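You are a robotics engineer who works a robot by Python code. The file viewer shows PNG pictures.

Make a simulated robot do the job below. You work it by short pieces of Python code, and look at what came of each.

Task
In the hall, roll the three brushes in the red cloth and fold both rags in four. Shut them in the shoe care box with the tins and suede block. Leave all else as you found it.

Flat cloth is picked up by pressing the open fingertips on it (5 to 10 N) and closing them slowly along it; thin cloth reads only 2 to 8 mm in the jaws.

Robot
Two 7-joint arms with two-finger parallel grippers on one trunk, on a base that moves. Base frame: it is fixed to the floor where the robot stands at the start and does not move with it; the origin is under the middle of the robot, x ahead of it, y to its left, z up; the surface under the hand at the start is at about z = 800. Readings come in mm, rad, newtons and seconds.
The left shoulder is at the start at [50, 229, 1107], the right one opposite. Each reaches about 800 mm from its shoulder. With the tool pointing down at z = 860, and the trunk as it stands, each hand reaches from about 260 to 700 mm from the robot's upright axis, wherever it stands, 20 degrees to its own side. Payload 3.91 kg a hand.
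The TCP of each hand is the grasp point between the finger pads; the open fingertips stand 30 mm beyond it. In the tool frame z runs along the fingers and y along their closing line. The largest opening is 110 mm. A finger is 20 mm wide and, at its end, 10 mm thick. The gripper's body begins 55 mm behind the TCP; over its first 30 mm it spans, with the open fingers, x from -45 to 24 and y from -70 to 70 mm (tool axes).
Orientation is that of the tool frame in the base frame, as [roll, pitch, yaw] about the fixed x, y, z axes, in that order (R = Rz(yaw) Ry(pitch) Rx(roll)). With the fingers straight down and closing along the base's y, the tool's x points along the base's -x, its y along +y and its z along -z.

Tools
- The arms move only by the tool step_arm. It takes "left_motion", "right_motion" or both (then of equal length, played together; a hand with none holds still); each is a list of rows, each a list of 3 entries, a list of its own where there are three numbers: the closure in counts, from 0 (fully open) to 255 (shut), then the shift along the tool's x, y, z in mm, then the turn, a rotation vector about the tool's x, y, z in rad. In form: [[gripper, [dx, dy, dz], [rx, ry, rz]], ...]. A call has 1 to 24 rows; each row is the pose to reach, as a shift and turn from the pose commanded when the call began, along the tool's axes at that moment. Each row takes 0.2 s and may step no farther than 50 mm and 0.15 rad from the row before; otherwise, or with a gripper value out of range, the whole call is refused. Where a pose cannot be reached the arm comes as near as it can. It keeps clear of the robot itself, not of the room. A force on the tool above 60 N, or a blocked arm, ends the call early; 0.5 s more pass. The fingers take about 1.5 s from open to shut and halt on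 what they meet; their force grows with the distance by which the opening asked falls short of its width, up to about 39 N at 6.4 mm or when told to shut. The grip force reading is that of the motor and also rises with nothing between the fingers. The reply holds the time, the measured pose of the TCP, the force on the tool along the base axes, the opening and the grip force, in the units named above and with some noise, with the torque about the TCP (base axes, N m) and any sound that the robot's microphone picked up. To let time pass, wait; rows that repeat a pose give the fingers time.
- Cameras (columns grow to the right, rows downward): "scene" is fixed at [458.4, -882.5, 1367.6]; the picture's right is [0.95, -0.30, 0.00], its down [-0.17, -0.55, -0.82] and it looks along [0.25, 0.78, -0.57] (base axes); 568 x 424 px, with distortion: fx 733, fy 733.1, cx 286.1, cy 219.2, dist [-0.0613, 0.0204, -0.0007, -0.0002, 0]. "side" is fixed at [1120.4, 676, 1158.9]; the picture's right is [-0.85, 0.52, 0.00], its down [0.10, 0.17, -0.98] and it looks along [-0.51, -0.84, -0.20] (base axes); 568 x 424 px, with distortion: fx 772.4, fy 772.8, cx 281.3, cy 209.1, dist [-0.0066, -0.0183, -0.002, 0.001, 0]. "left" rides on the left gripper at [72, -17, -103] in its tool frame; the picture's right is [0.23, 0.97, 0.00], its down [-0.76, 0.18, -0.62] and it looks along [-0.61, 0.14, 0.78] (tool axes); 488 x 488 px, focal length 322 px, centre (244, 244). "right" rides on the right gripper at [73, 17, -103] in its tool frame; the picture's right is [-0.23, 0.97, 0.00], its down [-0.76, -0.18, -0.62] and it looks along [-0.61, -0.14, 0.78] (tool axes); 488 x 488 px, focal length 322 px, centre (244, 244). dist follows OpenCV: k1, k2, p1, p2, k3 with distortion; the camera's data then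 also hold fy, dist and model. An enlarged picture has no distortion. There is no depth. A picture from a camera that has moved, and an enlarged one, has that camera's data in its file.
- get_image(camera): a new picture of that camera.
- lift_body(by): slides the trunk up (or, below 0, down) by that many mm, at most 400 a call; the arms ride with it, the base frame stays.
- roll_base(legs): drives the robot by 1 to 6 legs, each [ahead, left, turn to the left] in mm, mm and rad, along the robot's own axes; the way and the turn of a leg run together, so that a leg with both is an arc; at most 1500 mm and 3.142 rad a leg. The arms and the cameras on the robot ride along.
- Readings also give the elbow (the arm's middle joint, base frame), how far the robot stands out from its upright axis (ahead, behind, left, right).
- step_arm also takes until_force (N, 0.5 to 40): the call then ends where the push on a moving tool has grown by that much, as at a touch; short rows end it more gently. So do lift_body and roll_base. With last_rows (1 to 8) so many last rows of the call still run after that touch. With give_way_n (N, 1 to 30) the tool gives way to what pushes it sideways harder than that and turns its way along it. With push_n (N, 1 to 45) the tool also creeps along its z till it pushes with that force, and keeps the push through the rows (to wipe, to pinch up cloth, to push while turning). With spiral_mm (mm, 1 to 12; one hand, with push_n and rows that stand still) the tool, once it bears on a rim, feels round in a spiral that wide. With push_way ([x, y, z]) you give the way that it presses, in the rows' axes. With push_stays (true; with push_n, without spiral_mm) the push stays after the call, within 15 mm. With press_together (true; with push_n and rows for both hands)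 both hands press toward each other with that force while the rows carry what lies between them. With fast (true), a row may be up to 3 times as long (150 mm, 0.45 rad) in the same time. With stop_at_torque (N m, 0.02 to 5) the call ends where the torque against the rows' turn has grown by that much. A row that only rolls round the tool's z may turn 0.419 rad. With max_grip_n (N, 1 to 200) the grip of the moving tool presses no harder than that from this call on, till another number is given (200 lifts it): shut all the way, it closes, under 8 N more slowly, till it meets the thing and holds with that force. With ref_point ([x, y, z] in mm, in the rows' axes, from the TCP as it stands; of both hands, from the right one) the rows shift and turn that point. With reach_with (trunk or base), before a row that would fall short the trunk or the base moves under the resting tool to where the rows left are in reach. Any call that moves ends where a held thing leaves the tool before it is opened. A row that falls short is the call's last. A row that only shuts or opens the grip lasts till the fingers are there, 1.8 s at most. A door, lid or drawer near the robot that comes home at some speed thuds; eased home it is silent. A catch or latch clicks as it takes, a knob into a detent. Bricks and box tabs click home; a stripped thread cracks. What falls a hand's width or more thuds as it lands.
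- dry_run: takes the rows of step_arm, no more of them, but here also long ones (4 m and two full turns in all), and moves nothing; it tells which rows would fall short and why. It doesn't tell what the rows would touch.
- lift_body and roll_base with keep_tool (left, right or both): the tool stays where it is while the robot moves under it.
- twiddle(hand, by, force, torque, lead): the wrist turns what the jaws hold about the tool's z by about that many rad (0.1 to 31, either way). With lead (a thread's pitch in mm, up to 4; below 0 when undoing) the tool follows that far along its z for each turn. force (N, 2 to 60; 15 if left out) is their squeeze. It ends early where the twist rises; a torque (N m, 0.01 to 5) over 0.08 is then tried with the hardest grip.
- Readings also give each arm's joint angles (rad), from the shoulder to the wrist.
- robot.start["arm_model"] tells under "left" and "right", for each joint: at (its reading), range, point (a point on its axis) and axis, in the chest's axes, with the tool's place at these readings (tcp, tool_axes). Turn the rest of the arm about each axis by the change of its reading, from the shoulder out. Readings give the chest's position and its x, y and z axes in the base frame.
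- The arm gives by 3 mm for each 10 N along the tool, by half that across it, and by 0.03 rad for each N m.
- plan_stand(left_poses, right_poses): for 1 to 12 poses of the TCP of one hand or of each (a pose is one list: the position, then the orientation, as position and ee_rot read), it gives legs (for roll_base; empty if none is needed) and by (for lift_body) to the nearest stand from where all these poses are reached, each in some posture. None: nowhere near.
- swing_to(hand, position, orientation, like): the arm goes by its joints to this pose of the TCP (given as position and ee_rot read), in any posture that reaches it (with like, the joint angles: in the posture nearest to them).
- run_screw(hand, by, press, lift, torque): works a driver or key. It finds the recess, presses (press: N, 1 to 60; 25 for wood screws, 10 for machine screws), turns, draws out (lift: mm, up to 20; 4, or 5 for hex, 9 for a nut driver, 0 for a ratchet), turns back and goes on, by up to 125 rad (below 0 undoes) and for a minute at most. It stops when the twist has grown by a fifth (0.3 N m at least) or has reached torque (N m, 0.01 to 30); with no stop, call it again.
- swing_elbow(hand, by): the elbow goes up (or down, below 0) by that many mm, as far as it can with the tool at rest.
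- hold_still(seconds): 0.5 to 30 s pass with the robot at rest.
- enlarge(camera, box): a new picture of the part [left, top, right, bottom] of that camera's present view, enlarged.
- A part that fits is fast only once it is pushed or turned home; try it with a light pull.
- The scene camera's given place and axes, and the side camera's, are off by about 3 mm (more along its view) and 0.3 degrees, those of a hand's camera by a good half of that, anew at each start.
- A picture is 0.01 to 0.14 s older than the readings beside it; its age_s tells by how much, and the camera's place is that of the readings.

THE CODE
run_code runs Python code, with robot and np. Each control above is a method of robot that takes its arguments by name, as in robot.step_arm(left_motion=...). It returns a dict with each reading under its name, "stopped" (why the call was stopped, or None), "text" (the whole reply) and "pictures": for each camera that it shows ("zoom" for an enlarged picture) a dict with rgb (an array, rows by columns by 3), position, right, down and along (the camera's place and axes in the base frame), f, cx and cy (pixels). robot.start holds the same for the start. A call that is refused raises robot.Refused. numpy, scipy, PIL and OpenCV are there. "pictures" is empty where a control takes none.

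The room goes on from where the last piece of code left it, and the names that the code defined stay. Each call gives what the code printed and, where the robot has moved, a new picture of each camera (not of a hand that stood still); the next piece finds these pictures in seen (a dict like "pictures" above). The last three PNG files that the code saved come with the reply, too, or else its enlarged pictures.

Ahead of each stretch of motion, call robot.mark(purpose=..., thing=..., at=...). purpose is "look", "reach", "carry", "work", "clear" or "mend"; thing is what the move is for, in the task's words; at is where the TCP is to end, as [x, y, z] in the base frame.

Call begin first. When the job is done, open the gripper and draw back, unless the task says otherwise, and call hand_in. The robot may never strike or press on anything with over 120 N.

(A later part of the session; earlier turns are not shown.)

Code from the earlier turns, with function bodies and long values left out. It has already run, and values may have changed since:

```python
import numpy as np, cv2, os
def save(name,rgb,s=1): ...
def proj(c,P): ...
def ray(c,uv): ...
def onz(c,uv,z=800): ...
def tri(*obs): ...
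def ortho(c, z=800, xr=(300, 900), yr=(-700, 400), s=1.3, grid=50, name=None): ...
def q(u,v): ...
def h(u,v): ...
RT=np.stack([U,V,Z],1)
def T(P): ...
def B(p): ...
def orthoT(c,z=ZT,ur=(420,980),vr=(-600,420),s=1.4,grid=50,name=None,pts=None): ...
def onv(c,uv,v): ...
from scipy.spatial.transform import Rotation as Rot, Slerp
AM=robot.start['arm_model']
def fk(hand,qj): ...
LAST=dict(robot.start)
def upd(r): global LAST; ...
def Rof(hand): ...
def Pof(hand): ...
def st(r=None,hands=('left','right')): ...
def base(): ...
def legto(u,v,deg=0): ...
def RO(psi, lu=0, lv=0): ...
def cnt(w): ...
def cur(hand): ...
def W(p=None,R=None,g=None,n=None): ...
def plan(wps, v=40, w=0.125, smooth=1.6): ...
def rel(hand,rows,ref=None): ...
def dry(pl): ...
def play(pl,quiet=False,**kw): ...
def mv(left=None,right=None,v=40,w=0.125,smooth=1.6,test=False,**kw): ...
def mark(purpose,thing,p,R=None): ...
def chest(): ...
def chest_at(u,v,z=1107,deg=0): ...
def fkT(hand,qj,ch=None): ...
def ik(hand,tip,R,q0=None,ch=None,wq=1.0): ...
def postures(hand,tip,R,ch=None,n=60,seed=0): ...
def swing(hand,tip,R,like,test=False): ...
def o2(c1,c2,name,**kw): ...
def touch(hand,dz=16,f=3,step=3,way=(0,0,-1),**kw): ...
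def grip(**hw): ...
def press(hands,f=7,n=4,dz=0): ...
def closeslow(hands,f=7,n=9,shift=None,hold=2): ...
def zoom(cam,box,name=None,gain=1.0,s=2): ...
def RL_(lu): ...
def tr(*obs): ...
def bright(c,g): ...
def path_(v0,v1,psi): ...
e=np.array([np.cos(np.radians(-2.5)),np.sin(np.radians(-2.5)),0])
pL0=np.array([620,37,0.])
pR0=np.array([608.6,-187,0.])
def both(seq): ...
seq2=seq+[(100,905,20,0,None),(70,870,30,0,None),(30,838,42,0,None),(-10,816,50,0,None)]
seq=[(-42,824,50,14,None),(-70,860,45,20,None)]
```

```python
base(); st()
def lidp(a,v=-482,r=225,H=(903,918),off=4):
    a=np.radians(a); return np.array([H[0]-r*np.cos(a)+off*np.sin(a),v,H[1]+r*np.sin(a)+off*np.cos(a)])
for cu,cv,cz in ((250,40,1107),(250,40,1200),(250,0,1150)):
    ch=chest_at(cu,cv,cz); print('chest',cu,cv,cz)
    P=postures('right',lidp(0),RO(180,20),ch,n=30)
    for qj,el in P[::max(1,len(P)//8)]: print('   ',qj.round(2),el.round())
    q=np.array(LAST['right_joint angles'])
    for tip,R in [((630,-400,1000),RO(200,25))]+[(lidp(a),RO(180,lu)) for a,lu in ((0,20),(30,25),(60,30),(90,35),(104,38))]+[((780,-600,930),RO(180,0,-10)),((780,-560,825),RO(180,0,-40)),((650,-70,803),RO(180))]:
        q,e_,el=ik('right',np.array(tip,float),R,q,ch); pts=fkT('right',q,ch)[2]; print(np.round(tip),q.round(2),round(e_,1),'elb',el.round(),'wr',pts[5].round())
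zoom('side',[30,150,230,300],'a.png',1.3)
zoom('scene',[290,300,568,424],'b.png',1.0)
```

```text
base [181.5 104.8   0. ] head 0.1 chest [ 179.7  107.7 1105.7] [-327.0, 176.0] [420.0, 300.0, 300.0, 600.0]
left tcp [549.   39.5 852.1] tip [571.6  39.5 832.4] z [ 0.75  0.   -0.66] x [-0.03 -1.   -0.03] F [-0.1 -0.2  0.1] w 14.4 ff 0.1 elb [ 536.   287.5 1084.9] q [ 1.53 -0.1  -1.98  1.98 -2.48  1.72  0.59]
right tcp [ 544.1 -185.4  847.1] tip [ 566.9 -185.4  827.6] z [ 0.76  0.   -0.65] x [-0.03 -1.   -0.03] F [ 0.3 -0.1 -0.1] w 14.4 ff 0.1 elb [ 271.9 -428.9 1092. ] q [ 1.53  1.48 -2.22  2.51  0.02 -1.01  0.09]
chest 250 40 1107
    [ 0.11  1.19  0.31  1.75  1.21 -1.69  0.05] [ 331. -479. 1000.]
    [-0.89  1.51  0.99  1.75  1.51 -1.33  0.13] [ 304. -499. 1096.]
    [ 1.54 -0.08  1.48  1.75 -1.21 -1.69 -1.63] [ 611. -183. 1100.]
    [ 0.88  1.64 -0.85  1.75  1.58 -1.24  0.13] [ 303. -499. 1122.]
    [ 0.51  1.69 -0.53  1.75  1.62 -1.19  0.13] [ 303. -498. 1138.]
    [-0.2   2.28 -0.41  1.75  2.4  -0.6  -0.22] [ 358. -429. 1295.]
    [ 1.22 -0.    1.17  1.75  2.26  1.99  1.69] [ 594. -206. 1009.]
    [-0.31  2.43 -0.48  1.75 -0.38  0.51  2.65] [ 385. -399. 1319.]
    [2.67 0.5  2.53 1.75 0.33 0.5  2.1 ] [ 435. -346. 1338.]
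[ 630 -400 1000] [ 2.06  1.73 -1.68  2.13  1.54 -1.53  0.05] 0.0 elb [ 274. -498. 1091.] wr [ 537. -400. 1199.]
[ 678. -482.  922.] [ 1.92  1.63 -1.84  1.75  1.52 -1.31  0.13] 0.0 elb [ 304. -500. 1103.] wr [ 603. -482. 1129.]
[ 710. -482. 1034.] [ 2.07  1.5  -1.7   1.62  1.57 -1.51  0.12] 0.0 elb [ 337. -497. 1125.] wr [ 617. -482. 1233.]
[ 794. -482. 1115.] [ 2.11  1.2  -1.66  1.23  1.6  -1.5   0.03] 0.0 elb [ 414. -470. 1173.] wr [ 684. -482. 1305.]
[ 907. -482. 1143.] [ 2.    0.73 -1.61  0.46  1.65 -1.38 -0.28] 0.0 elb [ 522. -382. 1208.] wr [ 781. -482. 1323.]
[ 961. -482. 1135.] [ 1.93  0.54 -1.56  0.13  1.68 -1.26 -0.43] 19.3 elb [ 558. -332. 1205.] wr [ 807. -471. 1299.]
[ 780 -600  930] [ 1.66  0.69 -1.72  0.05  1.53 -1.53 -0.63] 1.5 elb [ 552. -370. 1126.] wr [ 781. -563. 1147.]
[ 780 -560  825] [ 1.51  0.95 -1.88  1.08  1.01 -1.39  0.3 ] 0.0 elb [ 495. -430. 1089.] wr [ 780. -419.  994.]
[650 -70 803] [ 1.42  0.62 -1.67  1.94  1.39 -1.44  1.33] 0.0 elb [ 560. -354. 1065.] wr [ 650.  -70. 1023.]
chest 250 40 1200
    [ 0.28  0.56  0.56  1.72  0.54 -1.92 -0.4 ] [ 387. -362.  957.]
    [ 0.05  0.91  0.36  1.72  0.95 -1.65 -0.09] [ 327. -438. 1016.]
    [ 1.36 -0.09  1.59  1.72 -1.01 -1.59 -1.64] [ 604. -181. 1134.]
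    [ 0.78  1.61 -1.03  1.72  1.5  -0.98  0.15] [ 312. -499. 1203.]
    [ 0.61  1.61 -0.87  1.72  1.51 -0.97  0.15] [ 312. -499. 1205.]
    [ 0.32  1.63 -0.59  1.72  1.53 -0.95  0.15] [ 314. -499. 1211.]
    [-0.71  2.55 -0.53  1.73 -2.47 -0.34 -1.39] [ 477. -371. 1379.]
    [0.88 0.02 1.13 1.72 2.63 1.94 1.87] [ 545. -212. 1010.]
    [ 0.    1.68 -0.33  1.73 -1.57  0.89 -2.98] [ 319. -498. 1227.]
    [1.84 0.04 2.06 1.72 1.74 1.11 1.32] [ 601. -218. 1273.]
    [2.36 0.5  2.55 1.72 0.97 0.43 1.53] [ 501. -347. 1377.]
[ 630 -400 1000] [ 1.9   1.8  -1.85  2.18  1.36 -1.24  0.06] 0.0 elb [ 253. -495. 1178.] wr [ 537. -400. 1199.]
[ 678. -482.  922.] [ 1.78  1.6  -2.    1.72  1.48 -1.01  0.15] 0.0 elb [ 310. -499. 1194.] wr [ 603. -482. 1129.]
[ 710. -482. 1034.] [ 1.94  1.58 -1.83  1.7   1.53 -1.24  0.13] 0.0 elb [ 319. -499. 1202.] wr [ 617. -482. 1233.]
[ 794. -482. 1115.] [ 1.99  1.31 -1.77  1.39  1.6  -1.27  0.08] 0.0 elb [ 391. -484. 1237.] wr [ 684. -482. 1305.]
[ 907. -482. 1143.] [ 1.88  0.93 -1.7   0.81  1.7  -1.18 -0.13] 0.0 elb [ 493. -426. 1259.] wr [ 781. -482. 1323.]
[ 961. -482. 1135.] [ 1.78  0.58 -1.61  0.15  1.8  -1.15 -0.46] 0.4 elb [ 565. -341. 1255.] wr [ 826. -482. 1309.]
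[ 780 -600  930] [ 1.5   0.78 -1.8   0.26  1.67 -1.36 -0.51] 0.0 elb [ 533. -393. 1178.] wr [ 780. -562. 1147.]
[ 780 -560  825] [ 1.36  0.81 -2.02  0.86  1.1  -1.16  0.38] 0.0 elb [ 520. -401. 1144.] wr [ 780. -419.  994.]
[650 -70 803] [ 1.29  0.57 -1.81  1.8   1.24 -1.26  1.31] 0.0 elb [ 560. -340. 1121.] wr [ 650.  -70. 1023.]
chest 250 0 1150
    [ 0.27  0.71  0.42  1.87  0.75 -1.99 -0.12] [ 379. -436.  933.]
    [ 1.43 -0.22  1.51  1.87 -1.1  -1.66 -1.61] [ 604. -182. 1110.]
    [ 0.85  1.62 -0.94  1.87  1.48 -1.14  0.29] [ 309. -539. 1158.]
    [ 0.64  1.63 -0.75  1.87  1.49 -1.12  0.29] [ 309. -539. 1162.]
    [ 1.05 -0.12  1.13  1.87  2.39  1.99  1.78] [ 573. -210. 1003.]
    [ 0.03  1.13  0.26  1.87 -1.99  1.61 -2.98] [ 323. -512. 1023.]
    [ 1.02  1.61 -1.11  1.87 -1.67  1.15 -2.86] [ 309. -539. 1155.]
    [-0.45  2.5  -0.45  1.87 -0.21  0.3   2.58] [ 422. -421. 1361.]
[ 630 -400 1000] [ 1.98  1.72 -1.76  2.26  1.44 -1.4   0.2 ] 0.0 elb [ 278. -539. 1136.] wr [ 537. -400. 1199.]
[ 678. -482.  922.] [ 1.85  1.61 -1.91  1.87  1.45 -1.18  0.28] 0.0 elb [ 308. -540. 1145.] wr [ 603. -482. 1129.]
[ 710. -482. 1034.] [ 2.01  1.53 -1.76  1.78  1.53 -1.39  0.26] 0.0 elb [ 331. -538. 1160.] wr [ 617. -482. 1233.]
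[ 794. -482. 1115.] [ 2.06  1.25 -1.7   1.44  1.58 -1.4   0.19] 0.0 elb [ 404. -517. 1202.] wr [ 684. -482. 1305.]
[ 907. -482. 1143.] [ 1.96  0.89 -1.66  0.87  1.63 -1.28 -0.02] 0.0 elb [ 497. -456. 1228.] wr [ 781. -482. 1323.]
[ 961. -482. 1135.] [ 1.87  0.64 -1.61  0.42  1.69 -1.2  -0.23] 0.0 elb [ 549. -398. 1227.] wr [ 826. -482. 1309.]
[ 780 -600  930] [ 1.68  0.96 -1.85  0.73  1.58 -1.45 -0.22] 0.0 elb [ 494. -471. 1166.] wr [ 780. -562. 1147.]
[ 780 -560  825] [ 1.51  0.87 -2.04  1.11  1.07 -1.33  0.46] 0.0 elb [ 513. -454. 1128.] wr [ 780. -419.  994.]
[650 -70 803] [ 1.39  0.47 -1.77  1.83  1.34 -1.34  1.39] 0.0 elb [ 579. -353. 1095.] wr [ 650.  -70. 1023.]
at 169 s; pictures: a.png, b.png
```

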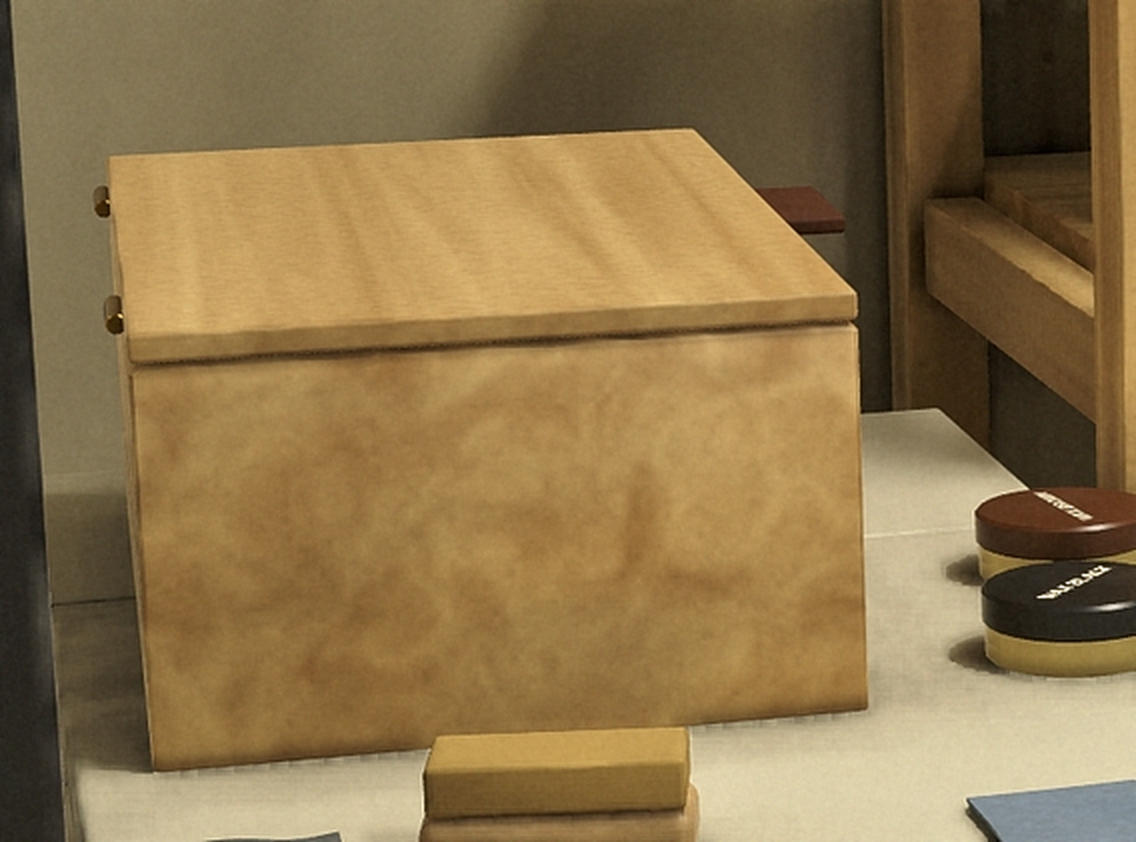

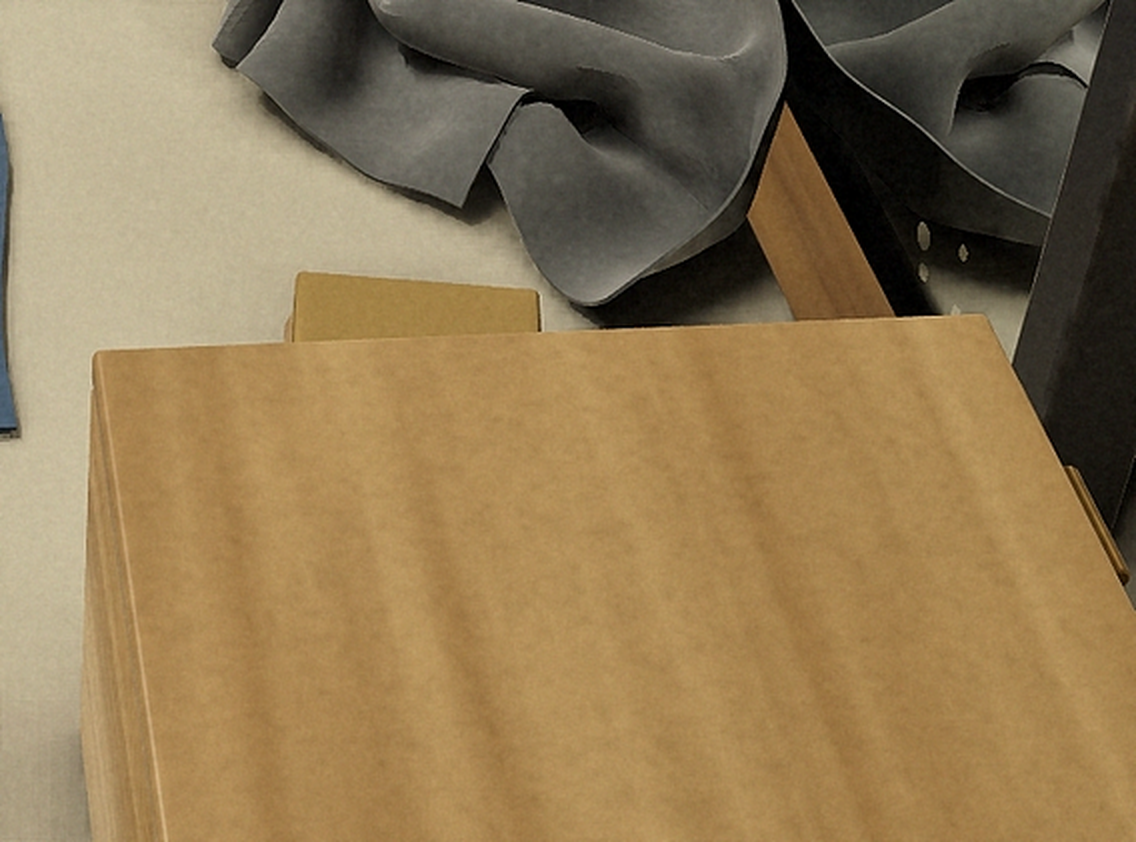

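```python
print(np.round(AM['right']['range'],2))
for cu,cv,cz,dg in ((230,55,1180,20),):
    ch=chest_at(cu,cv,cz,dg); print('chest',cu,cv,cz)
    q=np.array(LAST['right_joint angles'])
    for tip,R in [((630,-400,1000),RO(200,15))]+[(lidp(a),RO(180,lu)) for a,lu in ((0,15),(30,25),(60,30),(90,35),(104,38))]+[((780,-600,930),RO(180,0,-10)),((780,-560,825),RO(180,0,-40)),((650,-70,803),RO(180)),((628,-336,806),RO(180)),((608,-431,806),RO(180,0,-10)),((818,87,806),RO(180)),((615,218,806),RO(270)),((606,-187,803),RO(270)),((620,-187,815),RO(270,45))]:
        q,e_,el=ik('right',np.array(tip,float),R,q,ch); pts=fkT('right',q,ch)[2]; print(np.round(tip),q.round(2),round(e_,1),'elb',el.round(),'wr',pts[5].round())
    q=np.array(LAST['left_joint angles'])
    for tip,R in [((620,37,803),RO(270)),((720,37,925),RO(270,8)),((600,37,815),RO(270,45)),((780,0,830),RO(180,25))]:
        q,e_,el=ik('left',np.array(tip,float),R,q,ch); pts=fkT('left',q,ch)[2]; print('L',np.round(tip),q.round(2),round(e_,1),'elb',el.round(),'wr',pts[5].round())
def onv(c,uv,v):
    o=T(c['position']); d=RT.T@ray(c,uv) if np.ndim(ray(c,uv))==1 else RT.T@ray(c,uv)[1]
    return o+d*(v-o[1])/d[1]
for uv in ((512,405),(545,345),(567,315)):
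    print(uv,[onv(seen['side'],uv,v).round() for v in (25,105,185)])
zoom('side',[400,250,568,424],'a.png',2.2)
zoom('right',[0,60,200,360],'b.png',2.0)
```

```text
[[-1.15  2.97]
 [-0.4   2.57]
 [-2.57  2.57]
 [ 0.03  2.51]
 [-2.86  2.86]
 [-2.01  2.01]
 [-3.    3.  ]]
chest 230 55 1180
[ 630 -400 1000] [ 1.89  2.23 -1.59  2.1   1.46 -1.61 -0.14] 0.0 elb [ 288. -441. 1125.] wr [ 573. -400. 1213.]
[ 678. -482.  922.] [ 1.93  2.12 -1.86  1.7   1.4  -1.36 -0.05] 0.0 elb [ 323. -447. 1123.] wr [ 621. -482. 1135.]
[ 710. -482. 1034.] [ 1.99  2.07 -1.58  1.71  1.43 -1.51 -0.05] 0.0 elb [ 338. -449. 1126.] wr [ 617. -482. 1233.]
[ 794. -482. 1115.] [ 2.04  1.78 -1.49  1.42  1.41 -1.56 -0.05] 0.0 elb [ 422. -446. 1161.] wr [ 684. -482. 1305.]
[ 907. -482. 1143.] [ 1.99  1.43 -1.51  0.94  1.44 -1.38 -0.18] 0.0 elb [ 513. -409. 1207.] wr [ 781. -482. 1323.]
[ 961. -482. 1135.] [ 1.91  1.24 -1.49  0.61  1.51 -1.25 -0.32] 0.0 elb [ 559. -374. 1221.] wr [ 826. -482. 1309.]
[ 780 -600  930] [ 1.53  1.4  -1.72  0.56  1.57 -1.39 -0.47] 0.0 elb [ 527. -402. 1174.] wr [ 780. -562. 1147.]
[ 780 -560  825] [ 1.29  1.38 -1.91  1.11  1.04 -1.15  0.4 ] 0.0 elb [ 525. -402. 1152.] wr [ 780. -419.  994.]
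[650 -70 803] [ 1.26  1.1  -1.77  2.09  1.2  -1.24  1.41] 0.0 elb [ 586. -344. 1128.] wr [ 650.  -70. 1023.]
[ 628 -336  806] [ 1.21  1.82 -1.83  1.98  1.39 -0.98  0.55] 0.0 elb [ 407. -449. 1196.] wr [ 628. -336. 1026.]
[ 608 -431  806] [ 1.16  1.92 -1.84  1.9   1.29 -0.97  0.45] 0.0 elb [ 380. -451. 1210.] wr [ 608. -393. 1023.]
[818  87 806] [ 1.33  0.44 -1.67  1.11  1.46 -1.29  1.05] 0.0 elb [ 658. -153. 1110.] wr [ 818.   87. 1026.]
[615 218 806] [ 1.36  0.16 -1.81  1.52  1.38 -1.29  0.19] 0.0 elb [ 649.  -68. 1112.] wr [ 615.  218. 1026.]
[ 606 -187  803] [ 1.29  1.53 -1.91  2.25  1.14 -1.11 -0.4 ] 0.0 elb [ 487. -424. 1165.] wr [ 606. -187. 1023.]
[ 620 -187  815] [ 0.97  1.52 -2.16  2.47 -0.37 -1.23  0.5 ] 0.0 elb [ 481. -426. 1152.] wr [ 464. -187.  971.]
L [620  37 803] [ 1.2  -0.21 -1.68  1.27 -1.91  1.44 -0.4 ] 0.0 elb [ 488.  303. 1069.] wr [ 620.   37. 1023.]
L [720  37 925] [ 1.44 -0.32 -1.52  1.02 -1.85  1.51 -0.58] 0.0 elb [ 507.  276. 1142.] wr [ 689.   37. 1143.]
L [600  37 815] [ 1.16 -0.14 -2.01  1.81 -2.84  1.53  0.29] 0.0 elb [ 478.  325. 1050.] wr [444.  37. 971.]
L [780   0 830] [ 1.17 -0.38 -1.57  0.9  -2.33  1.19 -2.1 ] 18.2 elb [ 487.  250. 1071.] wr [ 674.   18. 1030.]
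(512, 405) [array([293.,  25., 660.]), array([354., 105., 706.]), array([415., 185., 752.])]
(545, 345) [array([242.,  25., 745.]), array([308., 105., 783.]), array([373., 185., 821.])]
(567, 315) [array([207.,  25., 787.]), array([276., 105., 821.]), array([345., 185., 855.])]
at 169 s; pictures: a.png, b.png
```

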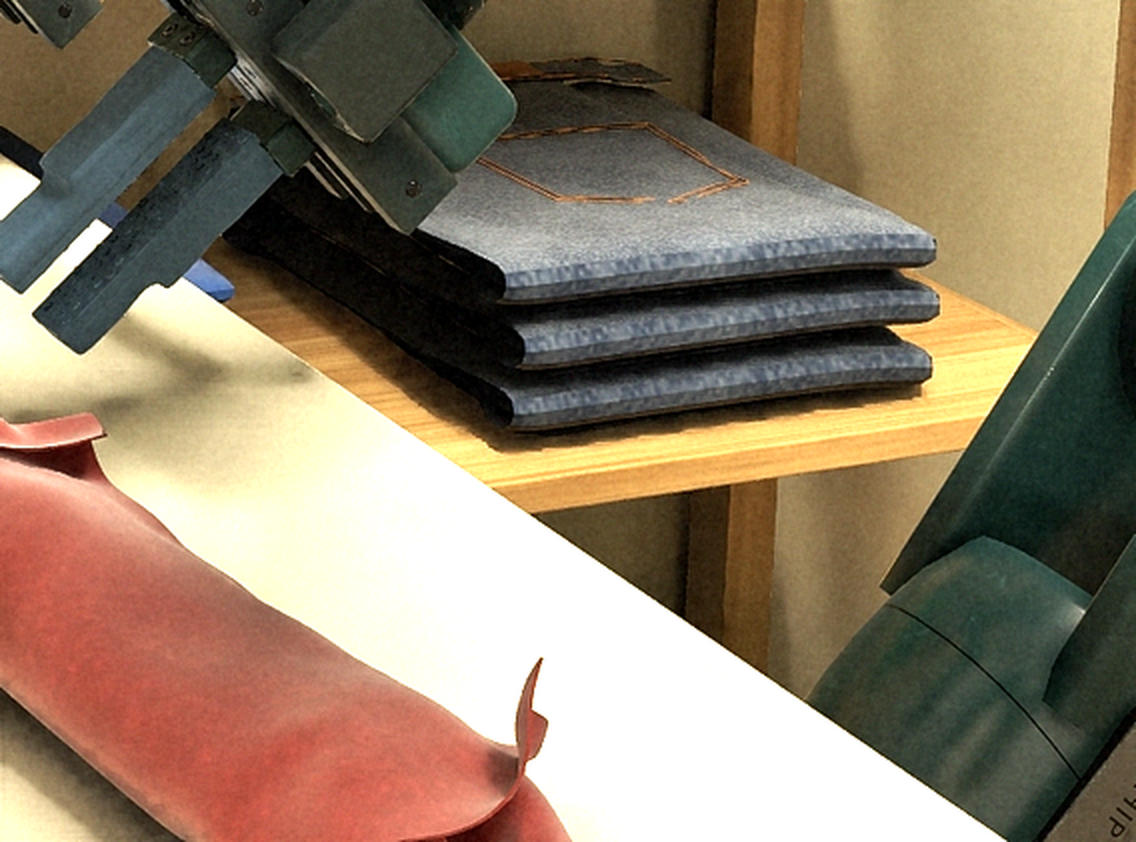

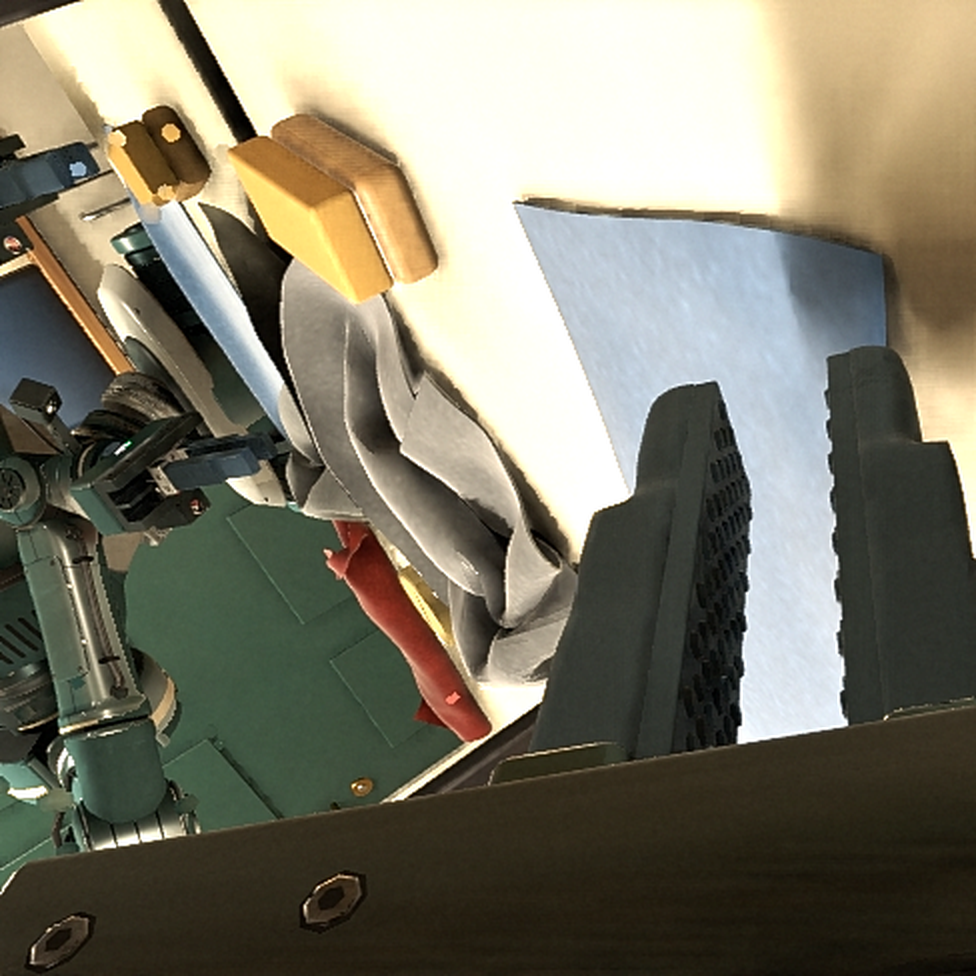

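```python
mark('reach','shoe care box lid',(655,-470,985),RO(180,15))
r=upd(robot.lift_body(by=75)); print(r['stopped'])
r=upd(robot.roll_base(legs=[legto(230,58,20)])); st(r); base()
pl=plan(dict(left=[W((630,160,930),RO(-80,35),30),W((640,200,950),RO(-85,20),40)],right=[W((680,-230,985),RO(235,28),50),W((655,-465,990),RO(180,12),90)]),v=40,w=0.13)
dry(pl)
q=np.array(LAST['right_joint angles'])
for p,R,g in pl['right'][::2]:
    q,e_,el=ik('right',p,R,q); print(p.round(),q.round(2),round(e_,1),el.round())
```

```text
None
left tcp [598.3 121.7 927.2] tip [619.5 129.4 907.4] z [ 0.71  0.25 -0.66] x [ 0.31 -0.95 -0.03] F [ 0.  -0.2  0.1] w 14.4 ff 0.0 elb [ 502.1  351.  1159.9] q [ 1.52 -0.1  -1.98  1.98 -2.49  1.71  0.59]
right tcp [670.2 -91.8 921.8] tip [691.7 -84.1 902.3] z [ 0.72  0.26 -0.65] x [ 0.31 -0.95 -0.03] F [ 0.2  0.2 -0.1] w 14.4 ff 0.0 elb [ 494.5 -412.2 1167. ] q [ 1.47  1.48 -2.16  2.51  0.02 -1.01  0.08]
base [227.8  59.2   0. ] head 19.9 chest [ 227.9   61.6 1182.1] [-402.0, 101.0] [420.0, 300.0, 300.0, 600.0]
17 rows; dry: right hand would fall short: row 1, 2, 3, 4, 5, 6, 7, 8, 9, 10, 11, 12 (row 1: joint 4 at its end (1 is at the shoulder); short by 4.0 mm and 0.017 rad; another posture of the arm reaches the last pose; with reach_with the robot looks for a place from which the rows are in reach)
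[691. -90. 906.] [ 1.51  1.5  -2.18  2.49  0.06 -0.99  0.09] 7.4 [ 490. -415. 1168.]
[ 688. -127.  927.] [ 1.66  1.65 -2.15  2.49  0.39 -0.98  0.  ] 18.9 [ 451. -431. 1171.]
[ 685. -166.  949.] [ 1.77  1.79 -2.04  2.49  0.75 -1.09 -0.09] 18.3 [ 411. -442. 1163.]
[ 682. -205.  971.] [ 1.84  1.9  -1.91  2.49  1.01 -1.26 -0.09] 4.8 [ 380. -445. 1154.]
[ 678. -252.  985.] [ 1.88  1.99 -1.8   2.42  1.19 -1.38 -0.07] 0.0 [ 354. -446. 1145.]
[ 671. -311.  987.] [ 1.9   2.09 -1.75  2.29  1.29 -1.44 -0.07] 0.0 [ 326. -443. 1135.]
[ 665. -371.  988.] [ 1.91  2.13 -1.7   2.12  1.36 -1.5  -0.05] 0.0 [ 313. -441. 1131.]
[ 659. -430.  989.] [ 1.91  2.13 -1.66  1.91  1.42 -1.57 -0.03] 0.0 [ 313. -441. 1131.]
[ 655. -465.  990.] [ 1.91  2.11 -1.64  1.77  1.44 -1.61 -0.01] 0.0 [ 318. -442. 1133.]
at 172 s; pictures: scene, right, left, side
```

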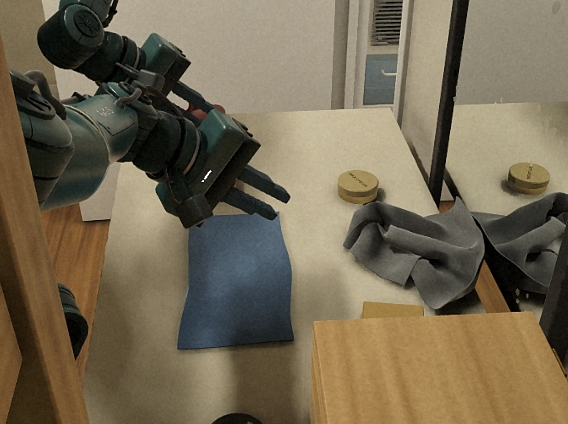

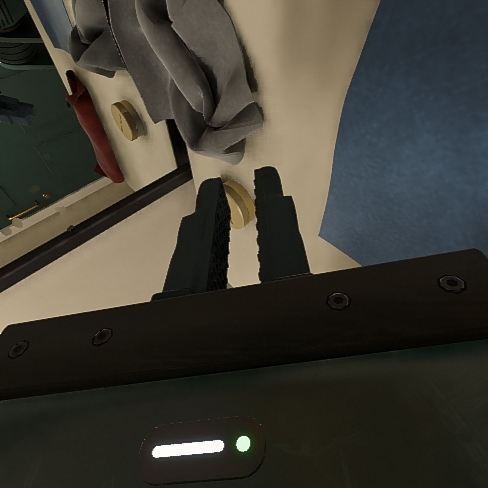

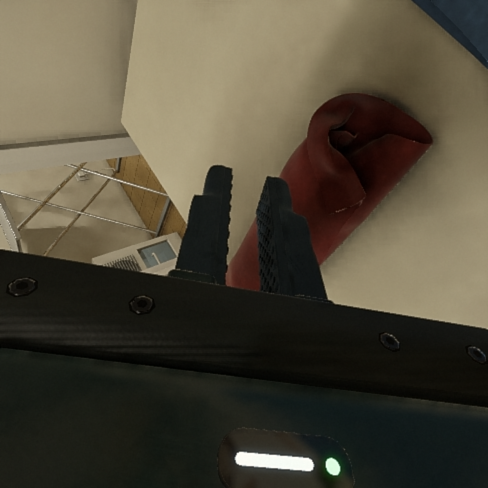

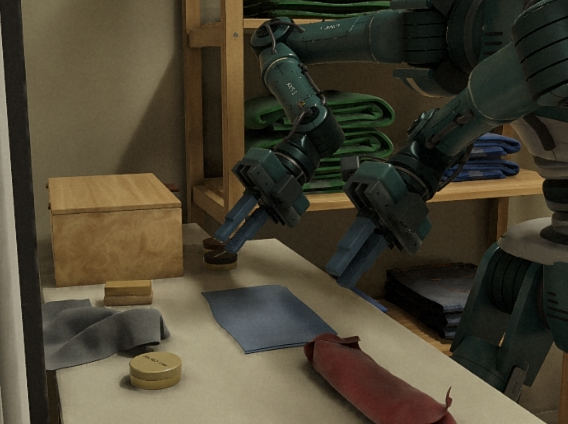

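```python
pl=plan(dict(left=[W((630,160,930),RO(-80,35),30),W((640,200,950),RO(-85,20),40)],right=[W((745,-210,975),RO(238,26,-3),50),W((662,-470,985),RO(180,10,-12),95)]),v=40,w=0.13)
r=dry(pl)
if 'every row' in r['text']:
    play(pl)
    zoom('right',[94,0,394,300],'a.png',1.3)
```

```text
17 rows; dry: every row is in reach
left tcp [630.  200.1 977.9] tip [640.2 200.2 949.7] z [ 0.34  0.   -0.94] x [ 0.08 -1.    0.03] F [ 0.3 -0.3  0.2] w 38.4 ff 0.1 elb [ 450.6  472.  1213.2] q [ 1.69  0.33 -1.77  1.93 -1.87  1.28 -0.16]
right tcp [ 656.4 -464.1 1014.9] tip [ 661.6 -470.3  986. ] z [ 0.17 -0.21 -0.96] x [-0.99 -0.04 -0.17] F [0.3 0.5 0.1] w 94.3 ff 0.0 elb [ 327.8 -445.6 1148. ] q [ 1.82  2.07 -1.65  1.86  1.27 -1.59  0.09]
  > left joints allow a turn about the tool's z of: [2.793, -3.665]
  > right joints allow a turn about the tool's z of: [2.967, -3.142]
at 176 s; pictures: scene, right, left, side, a.png
```

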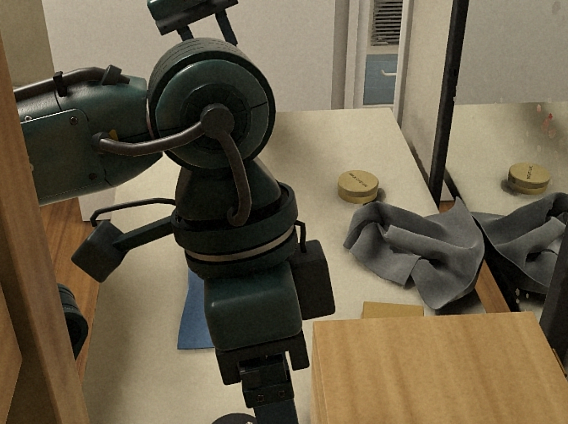

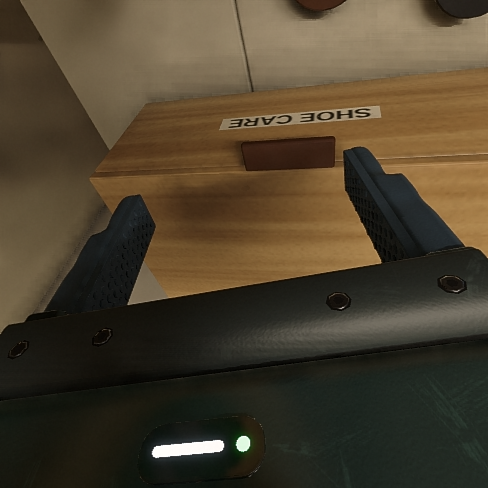

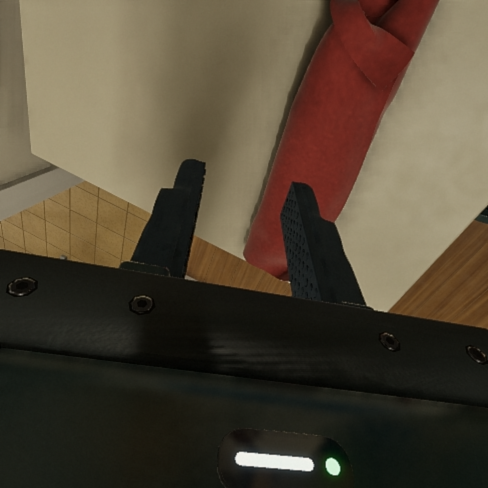

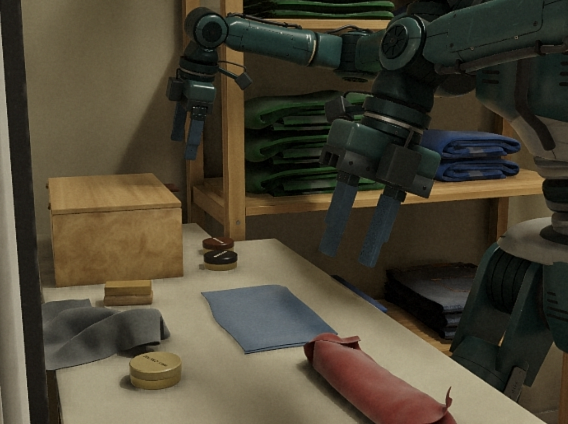

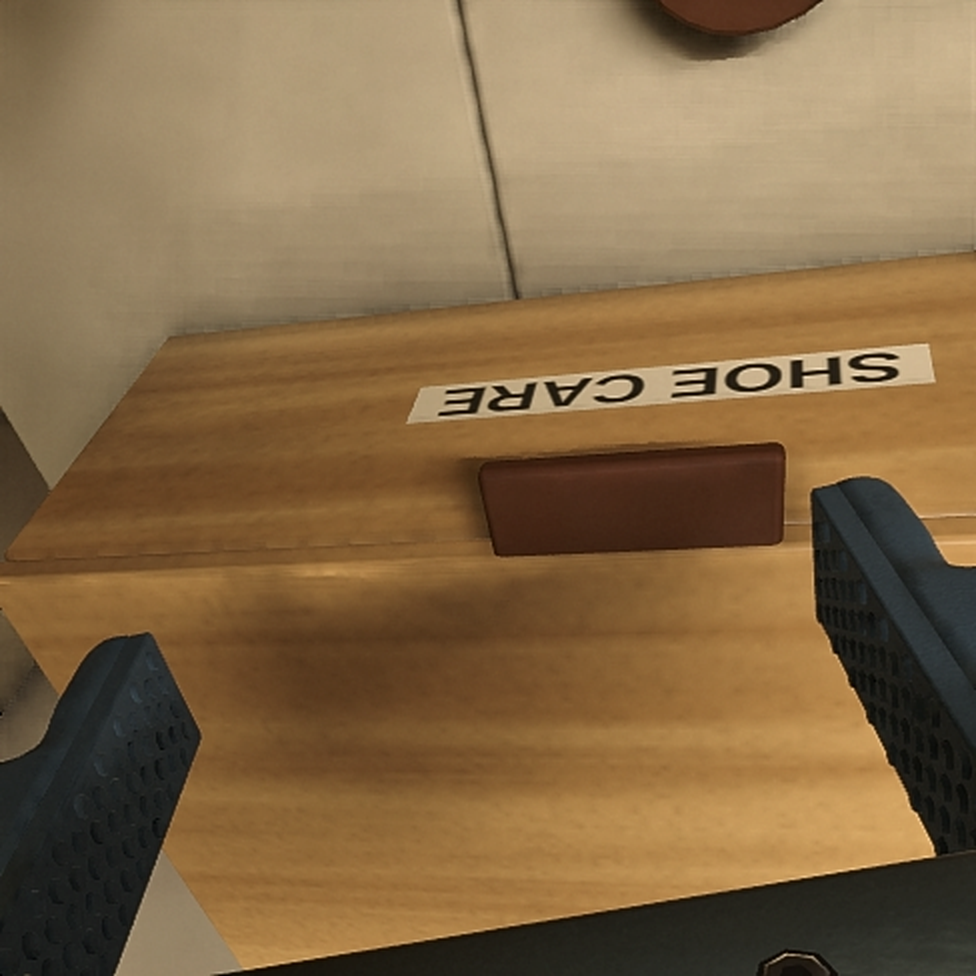

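```python
zr=zoom('right',[94,0,394,300]); zs=zoom('side',[30,150,230,300],'a.png',1.3); zc=zoom('scene',[290,300,568,424],'b.png',1.0)
def show(x):
    print(x)
for nm,a,b in (('tab front-left top',(785,458),(845,222)),('tab front-right top',(481,476),(812,187))):
    print(nm,tri((zr,h(*a)),(zs,h(*b))))
for z in (920,922,924): print(z,[T(onz(zr,h(*p),z)) for p in ((785,458),(481,476),(783,545),(497,557))])
print('bottom right',T(onz(zr,h(168,337),801)),T(onz(zr,h(975,253),801)))
print('lid front',[T(onz(zr,h(*p),925)) for p in ((0,583),(400,568),(810,548))])
for nm,a,b in (('lid FL',(857,294),(96,353)),('lid BL',(131,333),(985,314)),('hinge L',(115,322),(1071,470))):
    print(nm,T(tri((zs,h(*a)),(zc,h(*b)))[0]) if isinstance(tri((zs,h(*a)),(zc,h(*b))),tuple) else T(tri((zs,h(*a)),(zc,h(*b)))))
```

```text
tab front-left top (array([ 574. , -560. ,  924.9]), array([0., 0.]))
tab front-right top (array([ 559.9, -614.9,  926.3]), array([1.2, 1.2]))
920 [array([ 681.1, -428.4,  920. ]), array([ 678.1, -486.5,  920. ]), array([ 700.8, -429.1,  920. ]), array([ 697.8, -487.7,  920. ])]
922 [array([ 679.8, -428.4,  922. ]), array([ 676.8, -485.9,  922. ]), array([ 699.3, -429.1,  922. ]), array([ 696.4, -487. ,  922. ])]
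924 [array([ 678.5, -428.4,  924. ]), array([ 675.6, -485.2,  924. ]), array([ 697.8, -429.1,  924. ]), array([ 694.9, -486.4,  924. ])]
bottom right [ 692.1 -613.1  801. ] [ 703.3 -380.2  801. ]
lid front [array([ 689.6, -606.7,  925. ]), array([ 694.9, -507.7,  925. ]), array([ 698.2, -424.1,  925. ])]
lid FL [ 702.5 -299.7  926.7]
lid BL [ 899.7 -307.1  927.1]
hinge L [ 902.1 -350.6  922.3]
at 176 s; pictures: a.png, b.png
```

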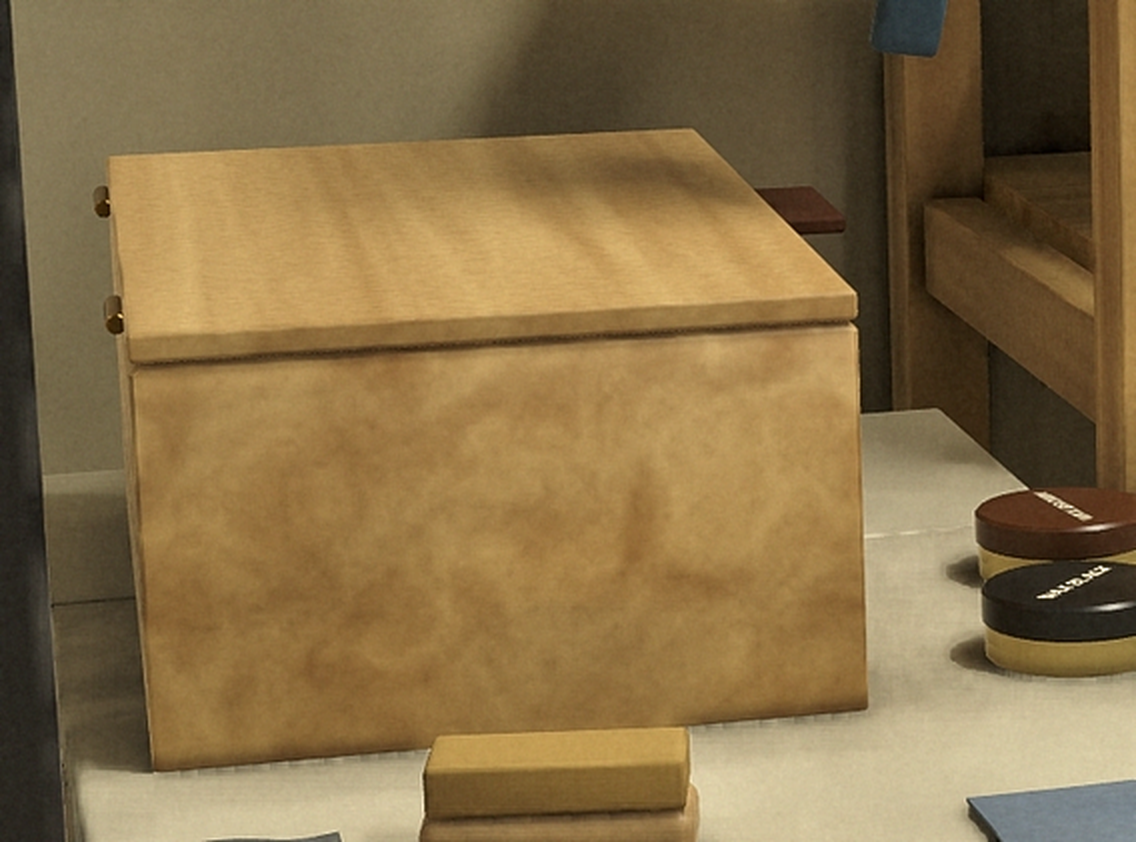

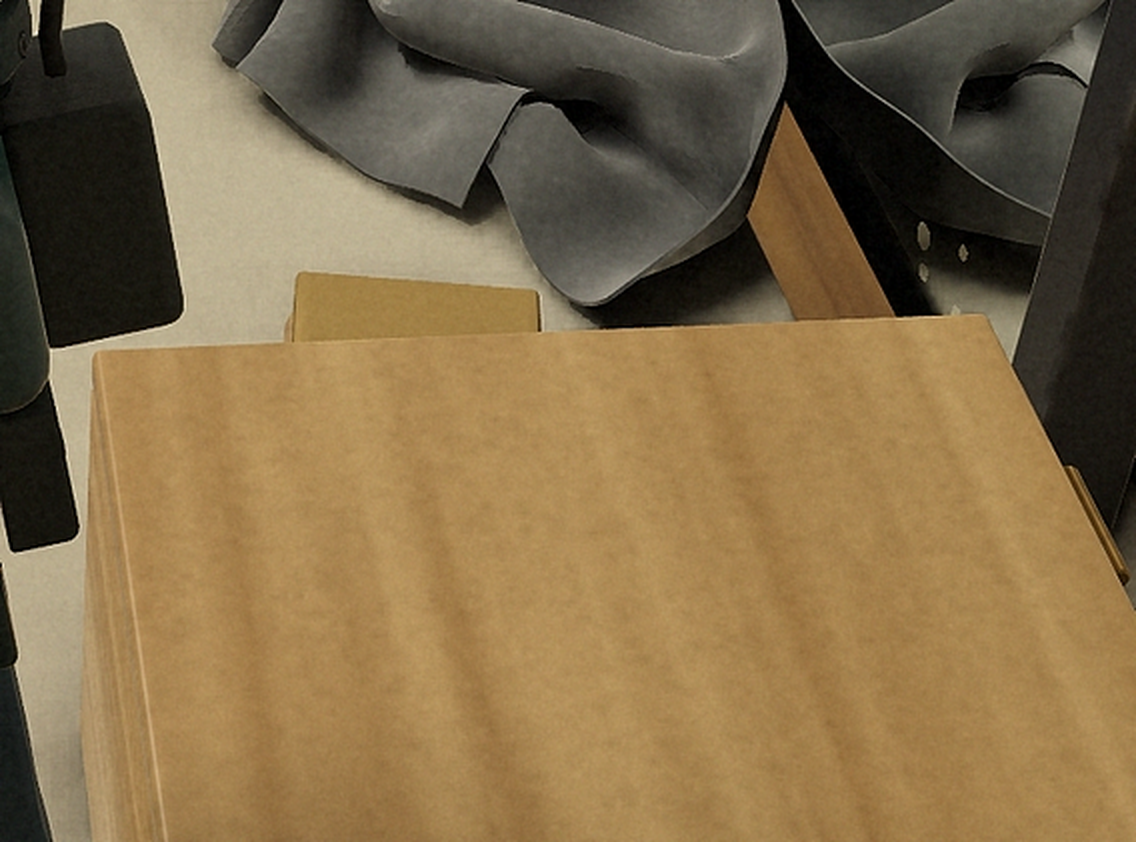

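```python
BA=-2.5; bd=np.array([np.cos(np.radians(BA)),np.sin(np.radians(BA)),0]); bl=np.array([-bd[1],bd[0],0]); ez=np.array([0,0,1.])
HG=np.array([897.5,-466.3,920.])
def RB(psi,lu=0,lv=0): return Rot.from_euler('z',BA,degrees=True).as_matrix()@RO(psi,lu,lv)
def lidW(a,lu,r=216,dep=6,g=None,n=None,off=3):
    s_,c_=np.sin(np.radians(a)),np.cos(np.radians(a)); R=RB(180,lu)
    p=HG+r*(-c_*bd+s_*ez)+off*(s_*bd+c_*ez)
    return W(p+dep*R[:,2],R,g,n)
w0=lidW(0,20,g=76); print(w0['p'])
mark('reach','shoe care box lid',w0['p'],w0['R'])
mv(right=[W(w0['p']-28*w0['R'][:,2]-2*bd,w0['R'],78),w0],v=20)
zoom('right',[94,50,394,350],'a.png',1.4)
zoom('side',[130,140,230,215],'b.png',1.5)
```

```text
[ 683.75575183 -456.96772458  917.36184428]
right tcp [ 673.5 -456.4  944.6] tip [ 683.8 -456.7  916.4] z [ 0.34 -0.01 -0.94] x [-0.94  0.05 -0.34] F [-0.1  0.2  0.2] w 77.8 ff 0.2 elb [ 307.9 -438.5 1116.9] q [ 1.96  2.16 -1.91  1.79  1.35 -1.25  0.06]
  > right joints allow a turn about the tool's z of: [2.967, -2.967]
at 178 s; pictures: scene, right, side, a.png, b.png
```

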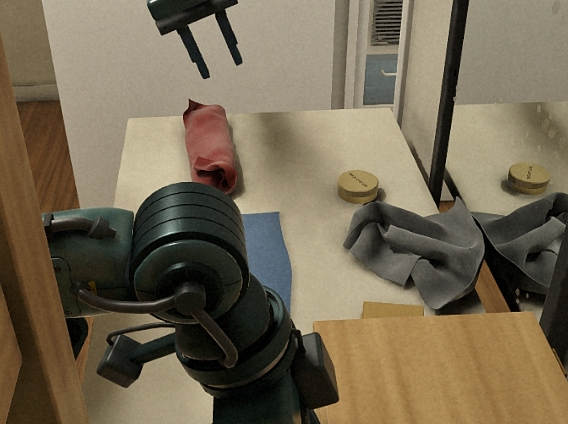

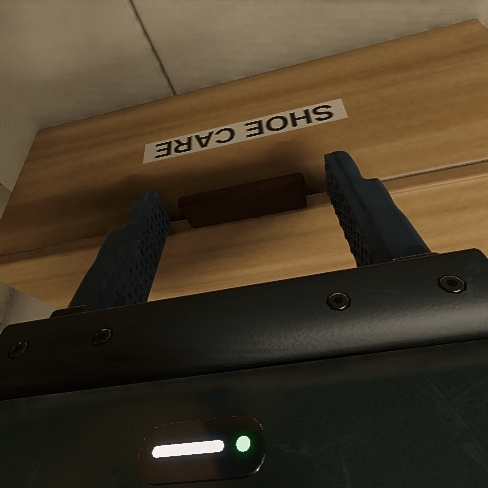

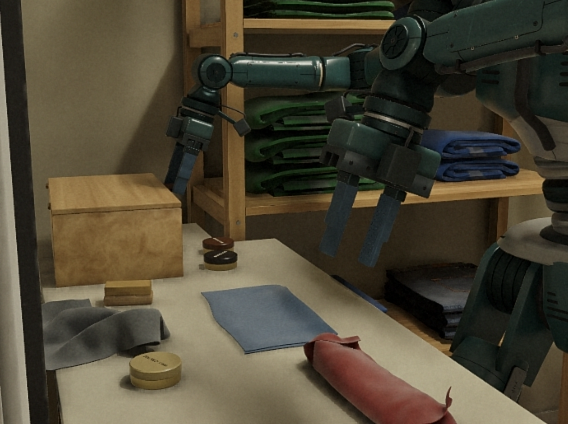

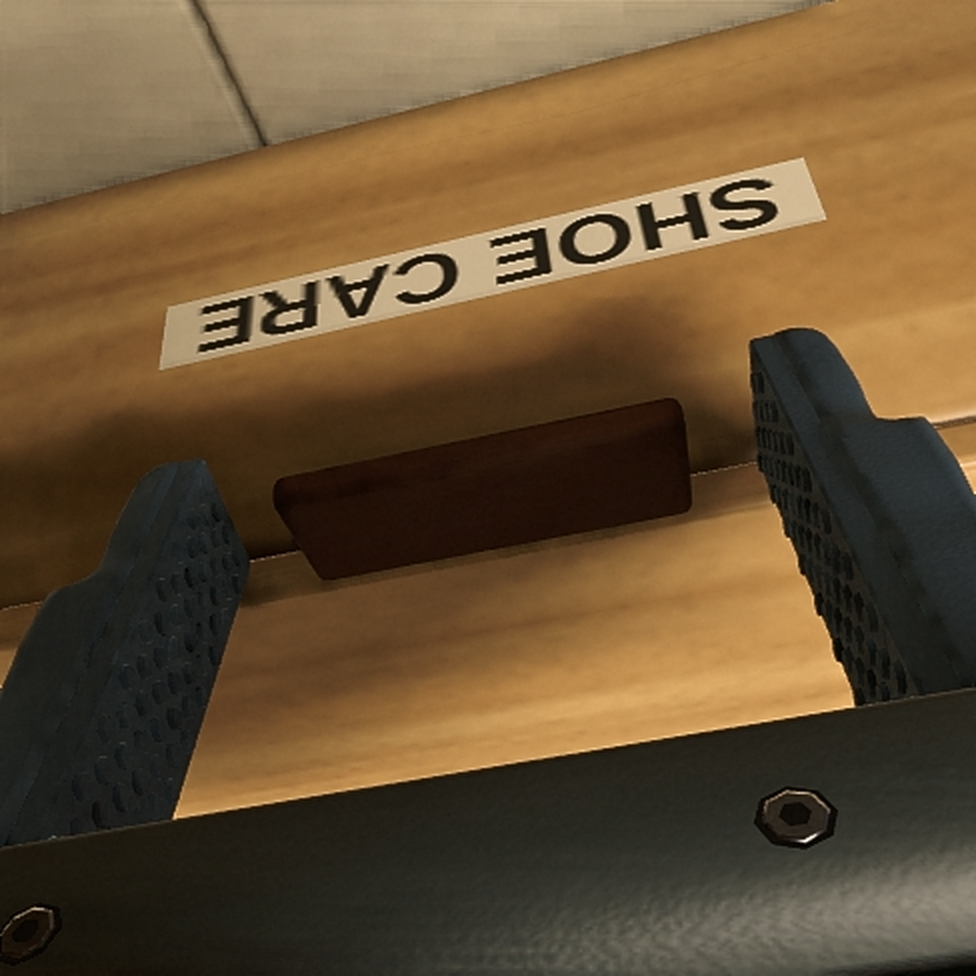

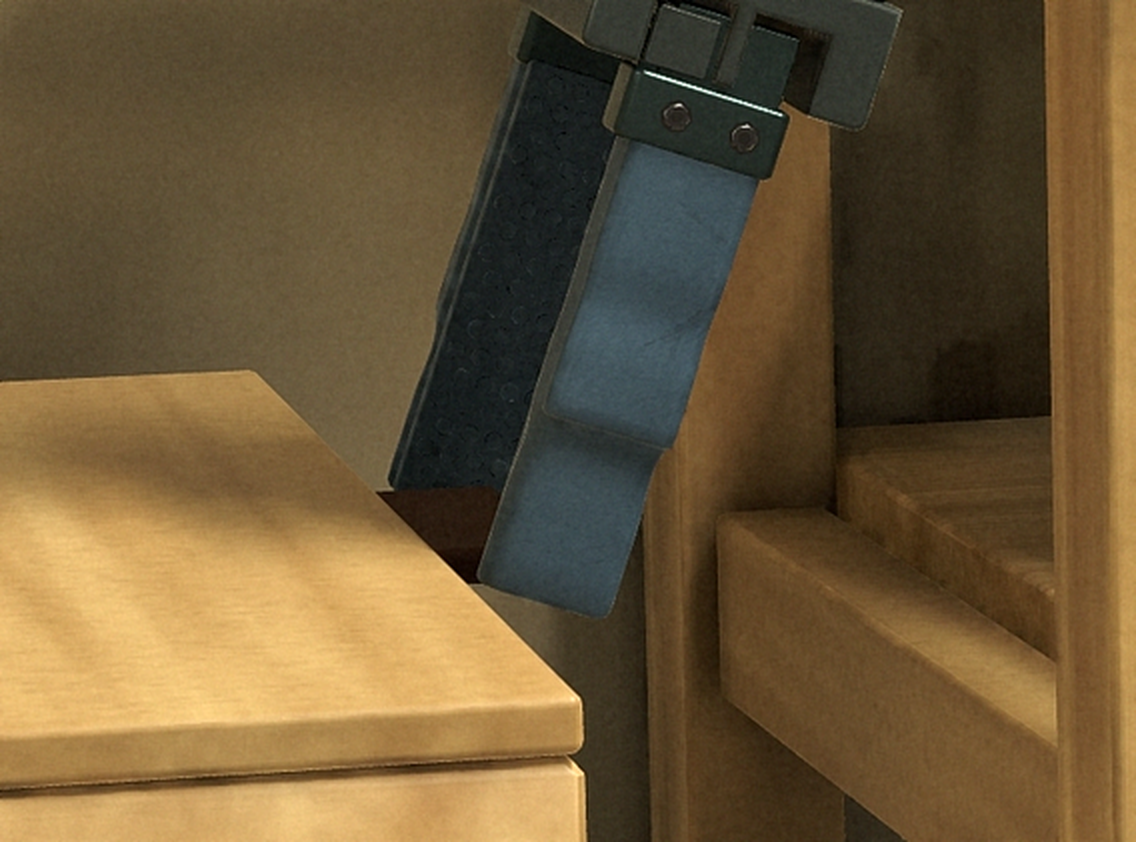

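```python
zr2=zoom('right',[94,50,394,350])
for a,b in (((783,545),(691,512)),((497,557),(322,580)),((785,458),(683,412)),((481,476),(278,495)),((930,344),(804,158)),((407,424),(160,369))):
    P,e_=tri((zr,h(*a)),(zr2,h(*b))); print(T(P),e_)
mark('work','shoe care box lid',lidW(100,32)['p'],RB(180,32))
r=grip(right=0,max_grip_n=10)
if 50<LAST['right_grip_width']<62:
    mv(right=[lidW(a,20+a*0.1) for a in (4,8,12,16,20)],v=12,until_force=10)
    zoom('side',[60,80,230,207],'b.png',1.5)
```

```text
[ 701.3 -429.4  919.3] [0.2 0.2]
[ 699.7 -488.6  917.4] [0.1 0.1]
[ 684.8 -428.3  914.2] [0.2 0.2]
[ 682.4 -488.6  913.2] [0.1 0.1]
[ 702.5 -395.1  845.7] [0.1 0.1]
[ 699.4 -522.6  858.1] [0. 0.]
right tcp [ 673.4 -456.9  944.6] tip [ 683.7 -457.2  916.4] z [ 0.34 -0.01 -0.94] x [-0.94  0.05 -0.34] F [ 0.2 -2.7  0.6] w 60.0 ff 10.7 elb [ 307.8 -438.6 1118. ] q [ 1.96  2.16 -1.91  1.79  1.35 -1.25  0.06]
  > right joints allow a turn about the tool's z of: [2.967, -2.967]
right tcp [ 687.2 -456.4 1018.8] tip [ 698.2 -457.   990.9] z [ 0.37 -0.02 -0.93] x [-0.93  0.04 -0.37] F [-2.1 -0.2 -1.9] w 60.0 ff 10.9 elb [ 325.  -442.1 1128. ] q [ 1.96  2.1  -1.7   1.79  1.4  -1.44  0.07]
  > right joints allow a turn about the tool's z of: [2.967, -2.967]
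at 183 s; pictures: scene, right, side, b.png
```

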